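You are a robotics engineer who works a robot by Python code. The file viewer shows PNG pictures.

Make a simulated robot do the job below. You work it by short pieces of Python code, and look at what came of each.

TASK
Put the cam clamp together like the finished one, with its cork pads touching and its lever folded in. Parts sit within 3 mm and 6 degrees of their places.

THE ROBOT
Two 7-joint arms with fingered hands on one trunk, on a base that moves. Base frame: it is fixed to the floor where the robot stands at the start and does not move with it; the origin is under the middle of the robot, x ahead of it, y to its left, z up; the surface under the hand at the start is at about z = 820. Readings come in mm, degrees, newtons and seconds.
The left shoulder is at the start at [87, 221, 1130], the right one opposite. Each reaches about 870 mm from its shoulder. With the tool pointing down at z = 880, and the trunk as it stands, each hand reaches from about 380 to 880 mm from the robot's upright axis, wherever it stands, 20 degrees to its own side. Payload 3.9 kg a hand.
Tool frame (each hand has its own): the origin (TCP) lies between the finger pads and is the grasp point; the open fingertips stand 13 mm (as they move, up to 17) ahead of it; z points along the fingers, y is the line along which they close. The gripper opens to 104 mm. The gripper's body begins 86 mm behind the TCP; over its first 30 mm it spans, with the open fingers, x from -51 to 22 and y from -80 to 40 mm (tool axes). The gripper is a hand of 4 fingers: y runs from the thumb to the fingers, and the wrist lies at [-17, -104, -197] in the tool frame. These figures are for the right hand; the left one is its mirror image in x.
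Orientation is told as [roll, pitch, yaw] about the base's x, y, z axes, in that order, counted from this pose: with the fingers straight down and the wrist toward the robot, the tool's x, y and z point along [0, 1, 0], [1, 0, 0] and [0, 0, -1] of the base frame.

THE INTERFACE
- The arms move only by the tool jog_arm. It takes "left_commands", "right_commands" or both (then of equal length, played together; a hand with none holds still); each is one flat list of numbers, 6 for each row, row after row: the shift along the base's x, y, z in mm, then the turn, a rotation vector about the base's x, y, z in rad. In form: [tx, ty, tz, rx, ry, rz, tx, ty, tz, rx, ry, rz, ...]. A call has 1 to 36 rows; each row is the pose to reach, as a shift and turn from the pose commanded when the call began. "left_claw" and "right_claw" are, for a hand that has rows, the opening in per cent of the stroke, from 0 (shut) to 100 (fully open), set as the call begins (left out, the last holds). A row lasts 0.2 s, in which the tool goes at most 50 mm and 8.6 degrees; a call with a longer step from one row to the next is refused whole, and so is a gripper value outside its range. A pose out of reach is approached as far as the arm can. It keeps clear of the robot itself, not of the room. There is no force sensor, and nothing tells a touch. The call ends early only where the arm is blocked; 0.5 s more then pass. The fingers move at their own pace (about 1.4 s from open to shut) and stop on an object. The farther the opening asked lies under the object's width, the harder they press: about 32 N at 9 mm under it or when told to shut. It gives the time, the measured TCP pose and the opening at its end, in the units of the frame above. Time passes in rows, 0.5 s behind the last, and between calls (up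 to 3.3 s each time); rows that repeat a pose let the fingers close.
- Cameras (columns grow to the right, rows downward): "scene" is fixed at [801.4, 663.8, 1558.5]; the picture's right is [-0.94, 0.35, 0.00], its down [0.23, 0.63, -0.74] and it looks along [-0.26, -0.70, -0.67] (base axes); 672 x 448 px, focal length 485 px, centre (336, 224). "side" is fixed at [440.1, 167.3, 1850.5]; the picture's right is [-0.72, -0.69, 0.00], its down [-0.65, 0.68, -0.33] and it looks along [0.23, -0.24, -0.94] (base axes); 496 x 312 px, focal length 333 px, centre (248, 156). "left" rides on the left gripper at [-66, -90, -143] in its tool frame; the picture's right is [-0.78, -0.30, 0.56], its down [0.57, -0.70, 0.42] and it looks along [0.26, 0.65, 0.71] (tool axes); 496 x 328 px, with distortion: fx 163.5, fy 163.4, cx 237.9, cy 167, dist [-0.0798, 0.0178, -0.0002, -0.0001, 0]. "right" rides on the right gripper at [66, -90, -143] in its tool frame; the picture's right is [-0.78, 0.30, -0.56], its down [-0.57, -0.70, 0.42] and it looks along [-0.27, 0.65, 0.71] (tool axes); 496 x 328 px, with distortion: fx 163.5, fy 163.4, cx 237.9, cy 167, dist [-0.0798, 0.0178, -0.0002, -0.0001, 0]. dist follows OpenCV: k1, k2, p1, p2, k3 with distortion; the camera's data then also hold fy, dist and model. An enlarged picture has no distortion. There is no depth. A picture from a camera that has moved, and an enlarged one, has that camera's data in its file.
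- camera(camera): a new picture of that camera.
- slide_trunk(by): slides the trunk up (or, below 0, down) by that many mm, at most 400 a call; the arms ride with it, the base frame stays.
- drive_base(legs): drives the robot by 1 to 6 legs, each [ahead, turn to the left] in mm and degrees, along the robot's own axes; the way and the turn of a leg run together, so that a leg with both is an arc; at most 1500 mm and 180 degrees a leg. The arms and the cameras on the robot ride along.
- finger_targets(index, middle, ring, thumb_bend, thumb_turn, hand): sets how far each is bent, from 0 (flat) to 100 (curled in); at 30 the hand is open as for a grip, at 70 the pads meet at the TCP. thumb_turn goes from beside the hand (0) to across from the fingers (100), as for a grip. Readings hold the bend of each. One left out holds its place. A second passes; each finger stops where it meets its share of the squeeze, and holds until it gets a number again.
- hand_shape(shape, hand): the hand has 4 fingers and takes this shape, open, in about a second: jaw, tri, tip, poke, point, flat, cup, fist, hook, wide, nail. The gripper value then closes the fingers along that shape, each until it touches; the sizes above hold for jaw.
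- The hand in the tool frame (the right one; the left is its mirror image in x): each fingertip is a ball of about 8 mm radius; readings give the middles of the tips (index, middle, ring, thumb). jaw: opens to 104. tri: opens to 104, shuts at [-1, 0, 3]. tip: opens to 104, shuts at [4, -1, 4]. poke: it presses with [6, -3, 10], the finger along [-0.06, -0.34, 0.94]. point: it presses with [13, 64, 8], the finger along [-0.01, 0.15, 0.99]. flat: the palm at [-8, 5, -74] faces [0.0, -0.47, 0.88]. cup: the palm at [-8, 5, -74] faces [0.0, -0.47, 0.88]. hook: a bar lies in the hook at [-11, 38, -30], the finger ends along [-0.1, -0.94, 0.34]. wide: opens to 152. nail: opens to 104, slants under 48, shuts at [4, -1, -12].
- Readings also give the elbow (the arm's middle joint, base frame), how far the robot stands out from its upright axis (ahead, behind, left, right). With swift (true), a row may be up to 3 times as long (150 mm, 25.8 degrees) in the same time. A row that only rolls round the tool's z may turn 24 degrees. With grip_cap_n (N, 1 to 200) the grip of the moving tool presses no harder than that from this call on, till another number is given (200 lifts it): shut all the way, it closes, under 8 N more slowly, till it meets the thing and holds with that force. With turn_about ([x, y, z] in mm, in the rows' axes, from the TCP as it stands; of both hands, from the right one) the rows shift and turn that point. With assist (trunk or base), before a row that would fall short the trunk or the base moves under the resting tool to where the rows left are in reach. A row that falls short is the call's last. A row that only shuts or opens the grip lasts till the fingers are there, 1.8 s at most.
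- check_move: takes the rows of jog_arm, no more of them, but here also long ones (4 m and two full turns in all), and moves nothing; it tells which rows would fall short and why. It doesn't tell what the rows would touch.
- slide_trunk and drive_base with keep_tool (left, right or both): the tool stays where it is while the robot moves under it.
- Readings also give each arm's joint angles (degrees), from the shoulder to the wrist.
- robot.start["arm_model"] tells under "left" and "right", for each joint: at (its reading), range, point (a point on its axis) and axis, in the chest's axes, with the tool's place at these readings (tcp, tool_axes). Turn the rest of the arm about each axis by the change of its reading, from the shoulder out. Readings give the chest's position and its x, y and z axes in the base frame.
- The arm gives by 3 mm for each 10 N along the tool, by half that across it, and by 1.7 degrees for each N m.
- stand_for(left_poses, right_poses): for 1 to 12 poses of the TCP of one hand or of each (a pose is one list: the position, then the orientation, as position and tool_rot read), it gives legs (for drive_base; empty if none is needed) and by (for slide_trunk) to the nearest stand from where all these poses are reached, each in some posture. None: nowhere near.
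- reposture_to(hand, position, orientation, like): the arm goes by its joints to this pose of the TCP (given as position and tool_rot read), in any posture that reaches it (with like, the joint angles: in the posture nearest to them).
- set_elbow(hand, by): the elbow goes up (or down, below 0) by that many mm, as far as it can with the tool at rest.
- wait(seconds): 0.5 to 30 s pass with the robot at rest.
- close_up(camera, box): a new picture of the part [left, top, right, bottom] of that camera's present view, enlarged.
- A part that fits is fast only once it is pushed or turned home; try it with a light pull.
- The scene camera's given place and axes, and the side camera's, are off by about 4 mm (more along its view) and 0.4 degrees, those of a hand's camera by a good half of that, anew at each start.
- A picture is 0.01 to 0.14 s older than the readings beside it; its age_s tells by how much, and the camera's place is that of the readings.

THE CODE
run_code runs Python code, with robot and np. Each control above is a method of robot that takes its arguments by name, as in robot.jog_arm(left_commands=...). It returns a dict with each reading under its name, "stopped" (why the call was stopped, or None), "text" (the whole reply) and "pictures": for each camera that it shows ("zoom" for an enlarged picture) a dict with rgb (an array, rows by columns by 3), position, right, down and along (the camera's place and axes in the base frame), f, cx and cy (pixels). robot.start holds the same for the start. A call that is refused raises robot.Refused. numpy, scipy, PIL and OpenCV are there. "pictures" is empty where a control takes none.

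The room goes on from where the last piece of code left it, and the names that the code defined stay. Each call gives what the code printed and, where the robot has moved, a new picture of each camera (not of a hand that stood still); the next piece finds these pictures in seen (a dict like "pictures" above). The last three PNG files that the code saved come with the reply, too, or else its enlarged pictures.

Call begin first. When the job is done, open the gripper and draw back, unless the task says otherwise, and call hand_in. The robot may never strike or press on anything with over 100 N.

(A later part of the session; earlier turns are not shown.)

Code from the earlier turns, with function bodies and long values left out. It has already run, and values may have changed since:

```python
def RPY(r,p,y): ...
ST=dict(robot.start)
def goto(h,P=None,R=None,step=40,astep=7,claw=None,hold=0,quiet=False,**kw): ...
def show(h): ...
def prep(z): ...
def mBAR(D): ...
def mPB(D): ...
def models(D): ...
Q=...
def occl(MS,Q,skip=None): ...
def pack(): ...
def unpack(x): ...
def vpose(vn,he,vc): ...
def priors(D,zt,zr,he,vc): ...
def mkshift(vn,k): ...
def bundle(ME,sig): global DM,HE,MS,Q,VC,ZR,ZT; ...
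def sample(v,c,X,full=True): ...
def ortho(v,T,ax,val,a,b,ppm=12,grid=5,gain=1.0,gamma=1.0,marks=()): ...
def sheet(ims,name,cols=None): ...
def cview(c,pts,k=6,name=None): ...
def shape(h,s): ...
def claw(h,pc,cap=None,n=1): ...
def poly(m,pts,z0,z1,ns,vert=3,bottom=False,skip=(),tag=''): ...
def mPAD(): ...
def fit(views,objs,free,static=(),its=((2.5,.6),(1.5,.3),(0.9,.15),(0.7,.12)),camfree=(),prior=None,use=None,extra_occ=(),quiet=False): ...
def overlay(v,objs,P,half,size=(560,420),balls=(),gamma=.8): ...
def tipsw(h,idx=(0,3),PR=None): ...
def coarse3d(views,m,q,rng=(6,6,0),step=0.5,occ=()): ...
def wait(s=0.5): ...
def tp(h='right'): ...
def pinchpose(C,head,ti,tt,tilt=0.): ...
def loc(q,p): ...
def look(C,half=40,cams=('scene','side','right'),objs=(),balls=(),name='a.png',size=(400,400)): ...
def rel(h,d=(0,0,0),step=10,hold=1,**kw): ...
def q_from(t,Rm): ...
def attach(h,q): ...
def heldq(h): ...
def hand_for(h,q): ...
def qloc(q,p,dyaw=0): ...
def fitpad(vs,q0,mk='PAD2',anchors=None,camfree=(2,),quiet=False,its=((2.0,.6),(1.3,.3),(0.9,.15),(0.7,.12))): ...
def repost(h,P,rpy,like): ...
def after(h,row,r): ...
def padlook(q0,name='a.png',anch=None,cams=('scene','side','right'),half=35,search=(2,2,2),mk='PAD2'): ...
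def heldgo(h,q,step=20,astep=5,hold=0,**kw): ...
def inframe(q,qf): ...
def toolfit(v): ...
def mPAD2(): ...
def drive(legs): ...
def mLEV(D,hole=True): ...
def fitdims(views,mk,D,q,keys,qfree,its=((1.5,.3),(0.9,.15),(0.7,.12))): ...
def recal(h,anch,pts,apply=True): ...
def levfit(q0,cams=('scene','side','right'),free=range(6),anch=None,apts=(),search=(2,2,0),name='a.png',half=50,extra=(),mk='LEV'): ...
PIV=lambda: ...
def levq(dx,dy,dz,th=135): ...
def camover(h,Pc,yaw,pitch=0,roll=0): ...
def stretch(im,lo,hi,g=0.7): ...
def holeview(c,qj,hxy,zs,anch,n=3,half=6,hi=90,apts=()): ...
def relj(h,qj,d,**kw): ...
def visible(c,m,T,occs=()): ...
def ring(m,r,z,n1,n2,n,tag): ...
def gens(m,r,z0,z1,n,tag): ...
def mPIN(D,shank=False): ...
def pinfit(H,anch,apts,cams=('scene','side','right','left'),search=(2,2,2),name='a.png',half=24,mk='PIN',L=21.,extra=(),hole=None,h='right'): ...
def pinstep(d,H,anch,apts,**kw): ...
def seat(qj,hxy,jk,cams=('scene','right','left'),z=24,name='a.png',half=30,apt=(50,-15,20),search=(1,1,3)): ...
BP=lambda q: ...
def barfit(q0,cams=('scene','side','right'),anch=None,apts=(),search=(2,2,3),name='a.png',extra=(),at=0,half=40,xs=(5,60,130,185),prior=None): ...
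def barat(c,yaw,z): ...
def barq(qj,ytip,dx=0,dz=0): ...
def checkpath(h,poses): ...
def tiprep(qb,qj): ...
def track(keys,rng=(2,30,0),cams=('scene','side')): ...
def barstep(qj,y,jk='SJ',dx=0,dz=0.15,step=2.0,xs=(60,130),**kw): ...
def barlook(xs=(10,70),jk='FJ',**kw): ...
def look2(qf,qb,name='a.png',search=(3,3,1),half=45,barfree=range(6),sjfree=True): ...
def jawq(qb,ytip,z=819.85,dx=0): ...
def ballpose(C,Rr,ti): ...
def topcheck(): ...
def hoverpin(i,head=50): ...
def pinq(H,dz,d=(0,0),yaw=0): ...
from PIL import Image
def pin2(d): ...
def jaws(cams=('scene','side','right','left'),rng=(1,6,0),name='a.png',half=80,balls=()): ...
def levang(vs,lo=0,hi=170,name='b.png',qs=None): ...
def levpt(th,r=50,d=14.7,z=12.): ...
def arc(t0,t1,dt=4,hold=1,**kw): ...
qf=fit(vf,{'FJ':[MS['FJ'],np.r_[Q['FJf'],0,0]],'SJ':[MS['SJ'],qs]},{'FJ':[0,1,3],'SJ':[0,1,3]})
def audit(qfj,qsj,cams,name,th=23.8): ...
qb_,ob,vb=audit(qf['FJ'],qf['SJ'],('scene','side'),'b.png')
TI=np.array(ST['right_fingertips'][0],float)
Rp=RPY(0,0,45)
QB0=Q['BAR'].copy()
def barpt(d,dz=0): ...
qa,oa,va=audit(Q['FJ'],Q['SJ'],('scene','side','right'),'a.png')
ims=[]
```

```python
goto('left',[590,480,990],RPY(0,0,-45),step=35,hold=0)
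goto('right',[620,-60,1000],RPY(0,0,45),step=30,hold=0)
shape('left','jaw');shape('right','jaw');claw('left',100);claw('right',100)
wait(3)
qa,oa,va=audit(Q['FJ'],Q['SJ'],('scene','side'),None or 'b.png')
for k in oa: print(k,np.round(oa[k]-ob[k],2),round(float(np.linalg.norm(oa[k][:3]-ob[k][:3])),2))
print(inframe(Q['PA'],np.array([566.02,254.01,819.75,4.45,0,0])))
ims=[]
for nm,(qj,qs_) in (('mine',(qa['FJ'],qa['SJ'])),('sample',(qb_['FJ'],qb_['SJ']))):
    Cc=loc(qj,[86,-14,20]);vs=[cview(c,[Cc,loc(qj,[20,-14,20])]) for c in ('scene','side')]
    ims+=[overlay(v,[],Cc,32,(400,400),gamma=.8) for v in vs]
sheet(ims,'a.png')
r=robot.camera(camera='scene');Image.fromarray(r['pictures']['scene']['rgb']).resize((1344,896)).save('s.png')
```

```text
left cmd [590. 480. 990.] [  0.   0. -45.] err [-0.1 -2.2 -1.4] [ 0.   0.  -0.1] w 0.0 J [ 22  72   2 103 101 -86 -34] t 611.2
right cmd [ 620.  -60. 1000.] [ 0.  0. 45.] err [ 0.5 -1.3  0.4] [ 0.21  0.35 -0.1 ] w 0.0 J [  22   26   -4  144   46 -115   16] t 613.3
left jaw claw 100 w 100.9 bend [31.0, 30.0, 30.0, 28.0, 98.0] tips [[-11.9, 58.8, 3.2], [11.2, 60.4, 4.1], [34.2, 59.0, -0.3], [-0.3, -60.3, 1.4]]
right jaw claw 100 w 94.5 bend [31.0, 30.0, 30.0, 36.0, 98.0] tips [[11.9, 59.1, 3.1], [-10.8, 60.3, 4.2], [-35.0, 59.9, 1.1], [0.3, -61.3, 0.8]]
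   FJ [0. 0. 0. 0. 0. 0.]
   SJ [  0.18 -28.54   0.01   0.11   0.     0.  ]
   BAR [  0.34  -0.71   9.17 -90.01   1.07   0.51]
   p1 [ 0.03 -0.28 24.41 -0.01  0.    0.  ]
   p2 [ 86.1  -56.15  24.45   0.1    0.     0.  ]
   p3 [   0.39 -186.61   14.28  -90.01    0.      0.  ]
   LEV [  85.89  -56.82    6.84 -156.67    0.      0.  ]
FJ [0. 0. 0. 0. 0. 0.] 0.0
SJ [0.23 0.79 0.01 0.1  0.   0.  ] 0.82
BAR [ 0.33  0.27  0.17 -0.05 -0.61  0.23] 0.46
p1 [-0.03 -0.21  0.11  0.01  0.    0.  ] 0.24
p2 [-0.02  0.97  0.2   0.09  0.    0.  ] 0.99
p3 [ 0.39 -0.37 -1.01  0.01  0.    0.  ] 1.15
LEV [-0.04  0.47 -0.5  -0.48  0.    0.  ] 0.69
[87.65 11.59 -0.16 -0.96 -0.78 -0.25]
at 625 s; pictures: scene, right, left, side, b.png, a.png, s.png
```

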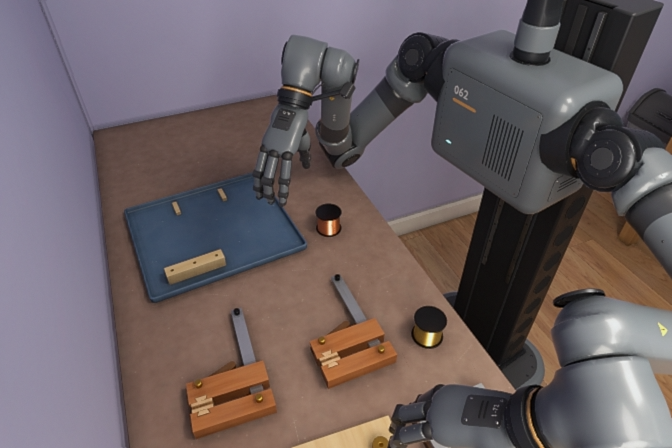

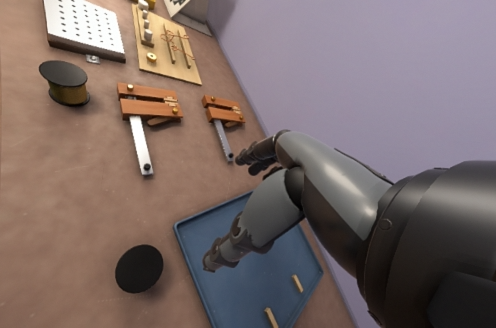

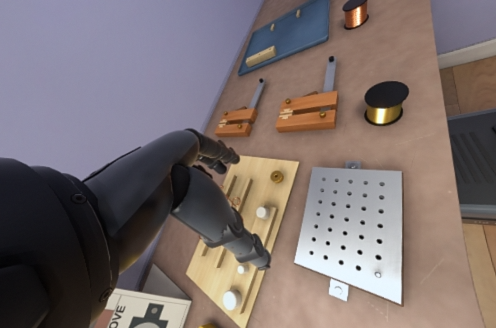

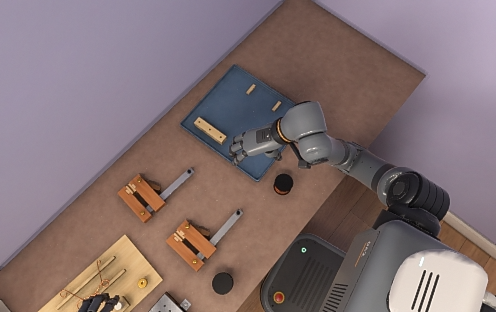

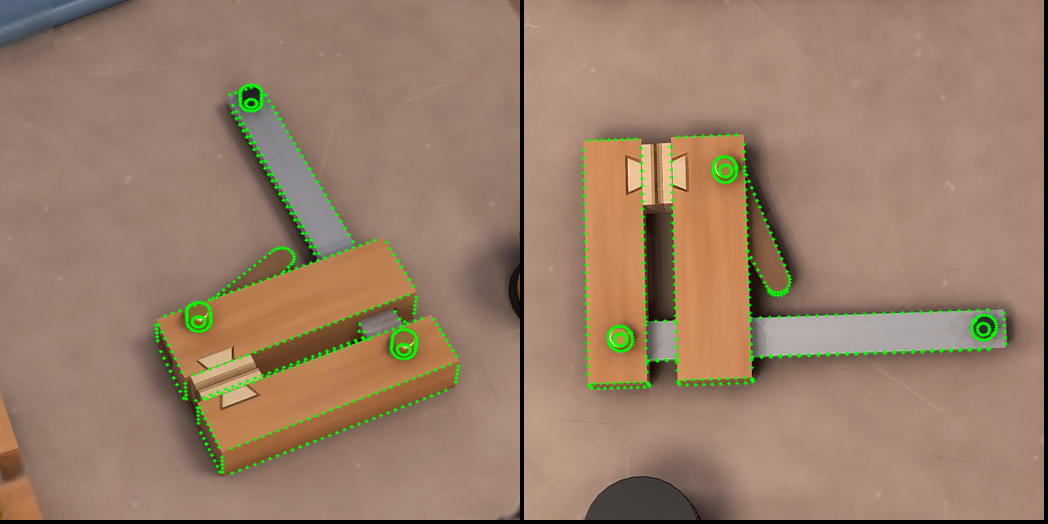

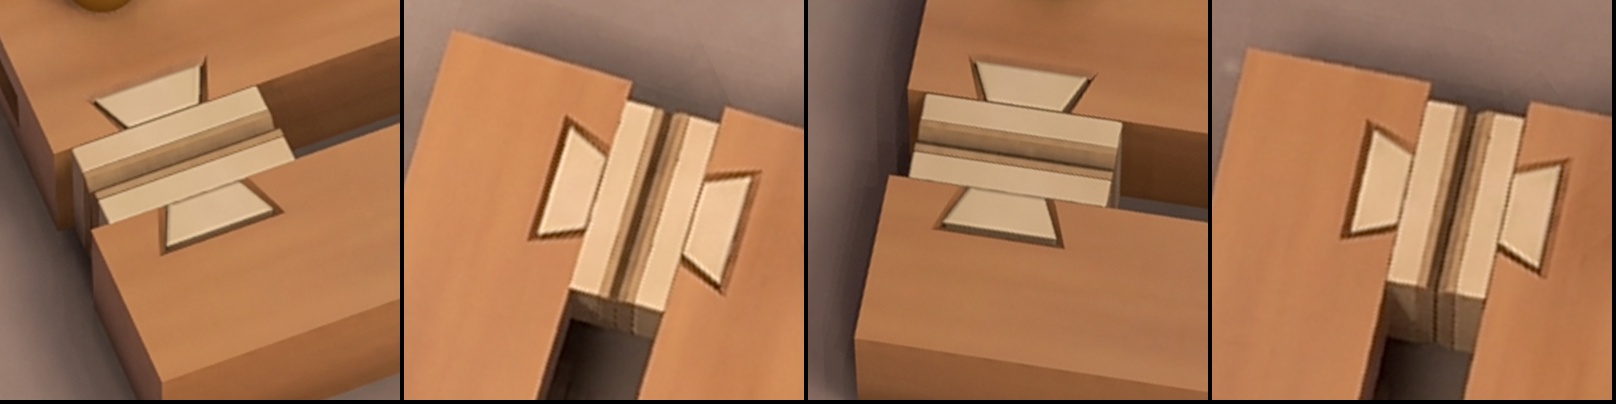

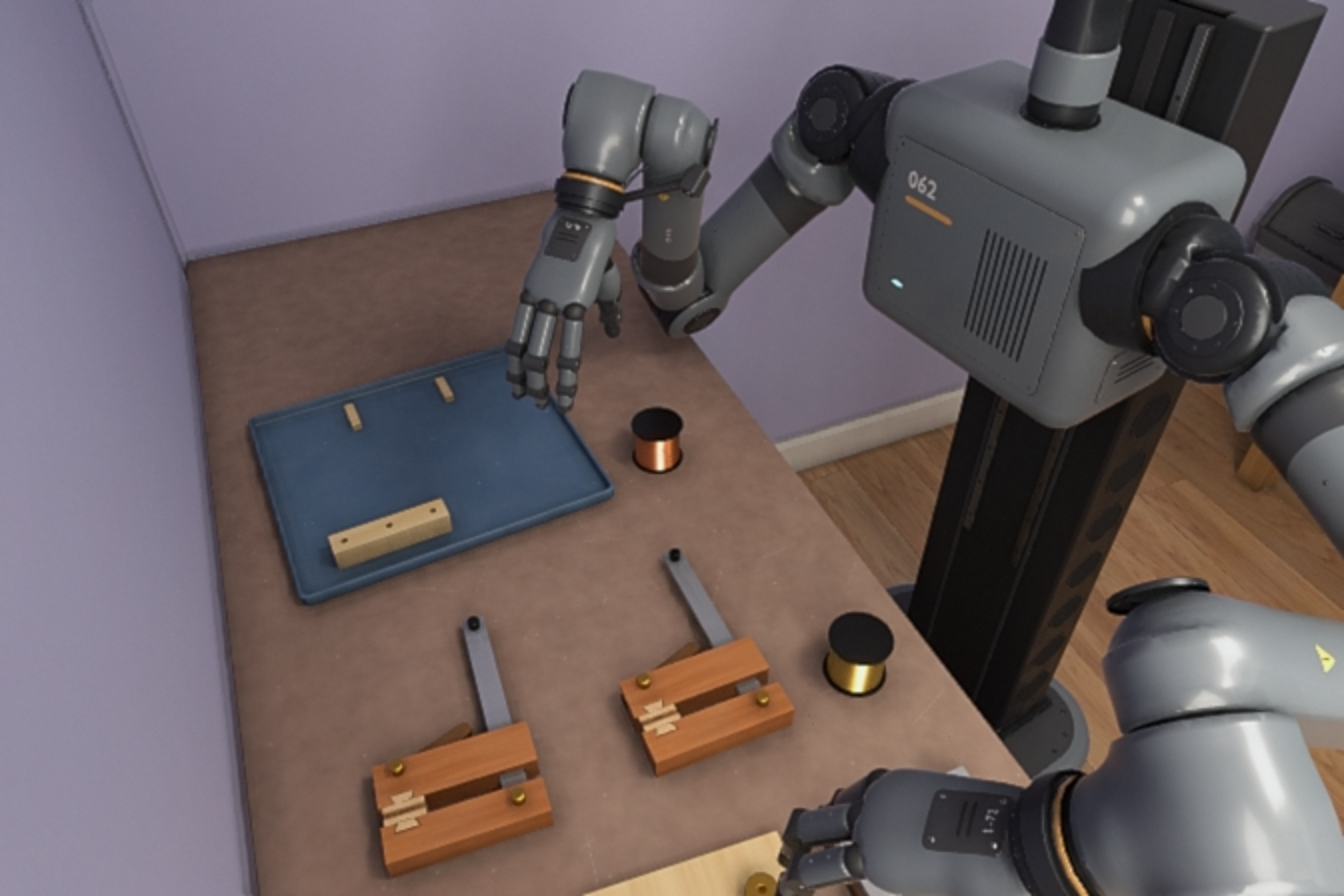

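```python
print(ST['right_elbow'],ST['left_elbow'],ST['stopped'])
show('right');show('left')
vs=look(np.array(ST['right_elbow'],float),half=160,cams=('scene','side'),size=(600,600))
```

```text
[430.6, -282.7, 902.9] [203.0, 514.9, 1064.8] None
right cmd [ 620.  -60. 1000.] [ 0.  0. 45.] err [ 0.6 -1.   0.4] [ 0.14  0.28 -0.  ] w 94.5 J [  22   26   -4  144   46 -115   16] t 619.6
left cmd [590. 480. 990.] [  0.   0. -45.] err [-0.4 -2.3 -1.5] [ 0.    0.14 -0.2 ] w 100.9 J [ 22  72   2 103 101 -86 -34] t 619.6
at 627 s; pictures: a.png
```

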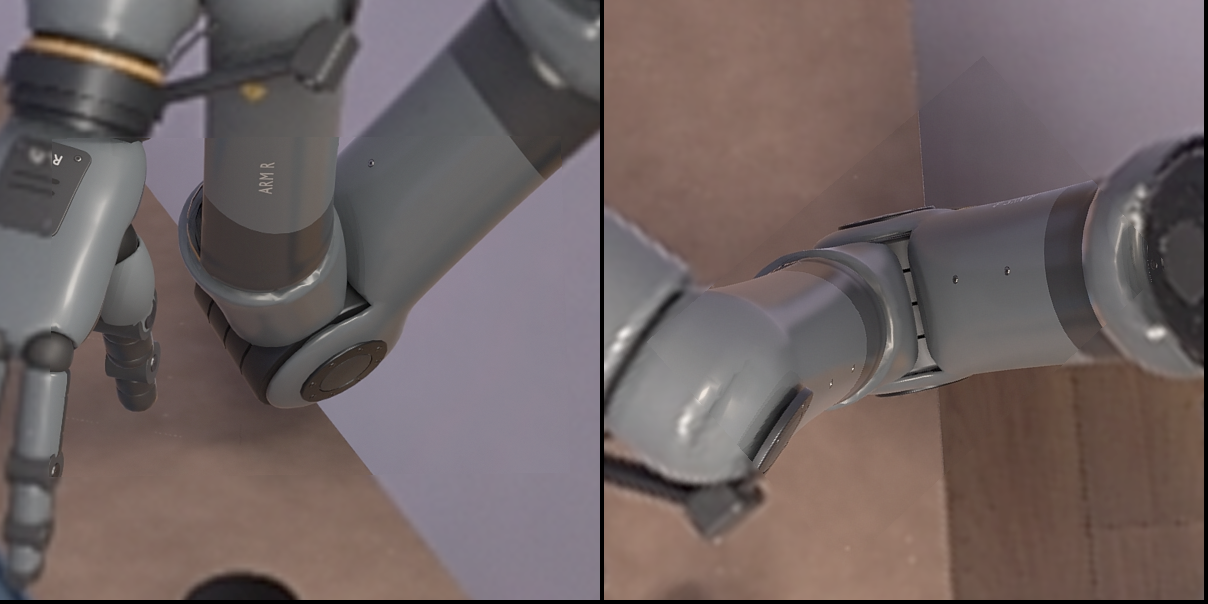

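```python
r=robot.slide_trunk(by=80);print(r['stopped'],r['right_elbow'],r['right_position'],r['left_position'])
robot.wait(seconds=2)
qa,oa,va=audit(Q['FJ'],Q['SJ'],('scene','side'),'b.png')
for k in oa: print(k,round(float(np.linalg.norm(oa[k][:3]-ob[k][:3])),2),round(float(oa[k][3]-ob[k][3]),2))
```

```text
None [431.9, -279.7, 983.0] [621.5, -59.1, 1080.3] [590.9, 478.0, 1068.0]
   FJ [0. 0. 0. 0. 0. 0.]
   SJ [  0.21 -28.54   0.01   0.09   0.     0.  ]
   BAR [  0.37  -1.41   9.22 -90.02   1.14   0.53]
   p1 [ 0.07 -0.3  24.4  -0.01  0.    0.  ]
   p2 [ 86.09 -56.2   24.36   0.1    0.     0.  ]
   p3 [   0.39 -186.65   14.26  -90.01    0.      0.  ]
   LEV [  85.87  -56.8     6.84 -156.64    0.      0.  ]
FJ 0.0 0.0
SJ 0.83 0.08
BAR 0.6 -0.06
p1 0.25 0.0
p2 0.93 0.09
p3 1.18 0.0
LEV 0.7 -0.46
at 634 s; pictures: scene, right, left, side, b.png
```

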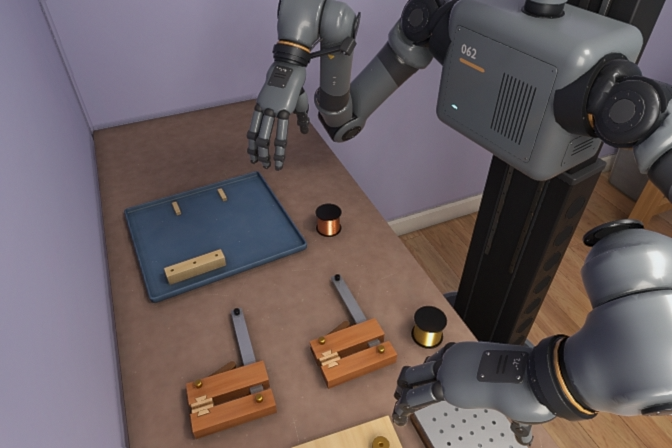

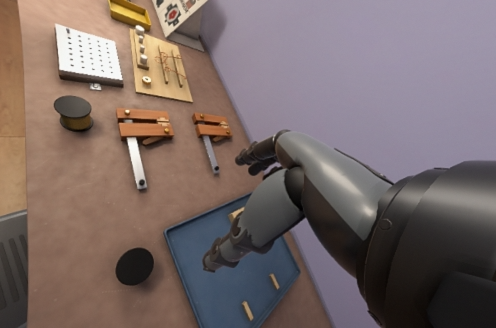

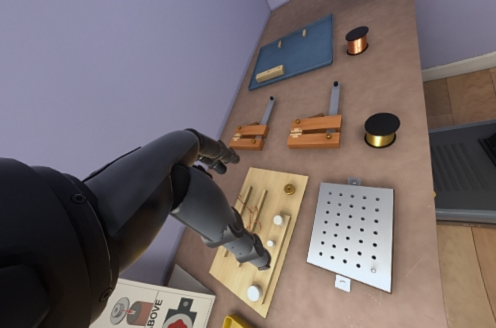

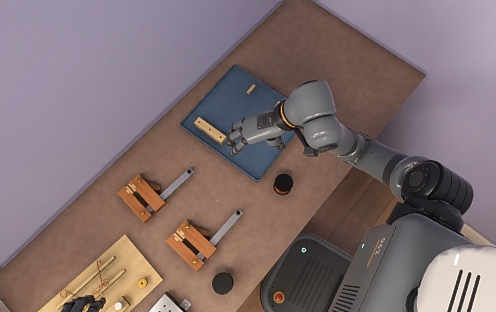

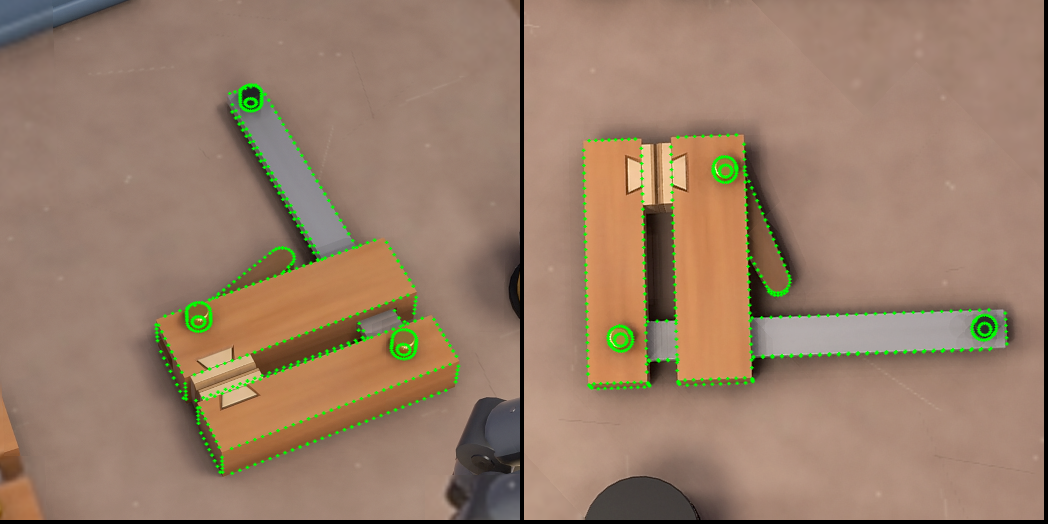

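Request:
hand_in()

```text
Handed in.
```

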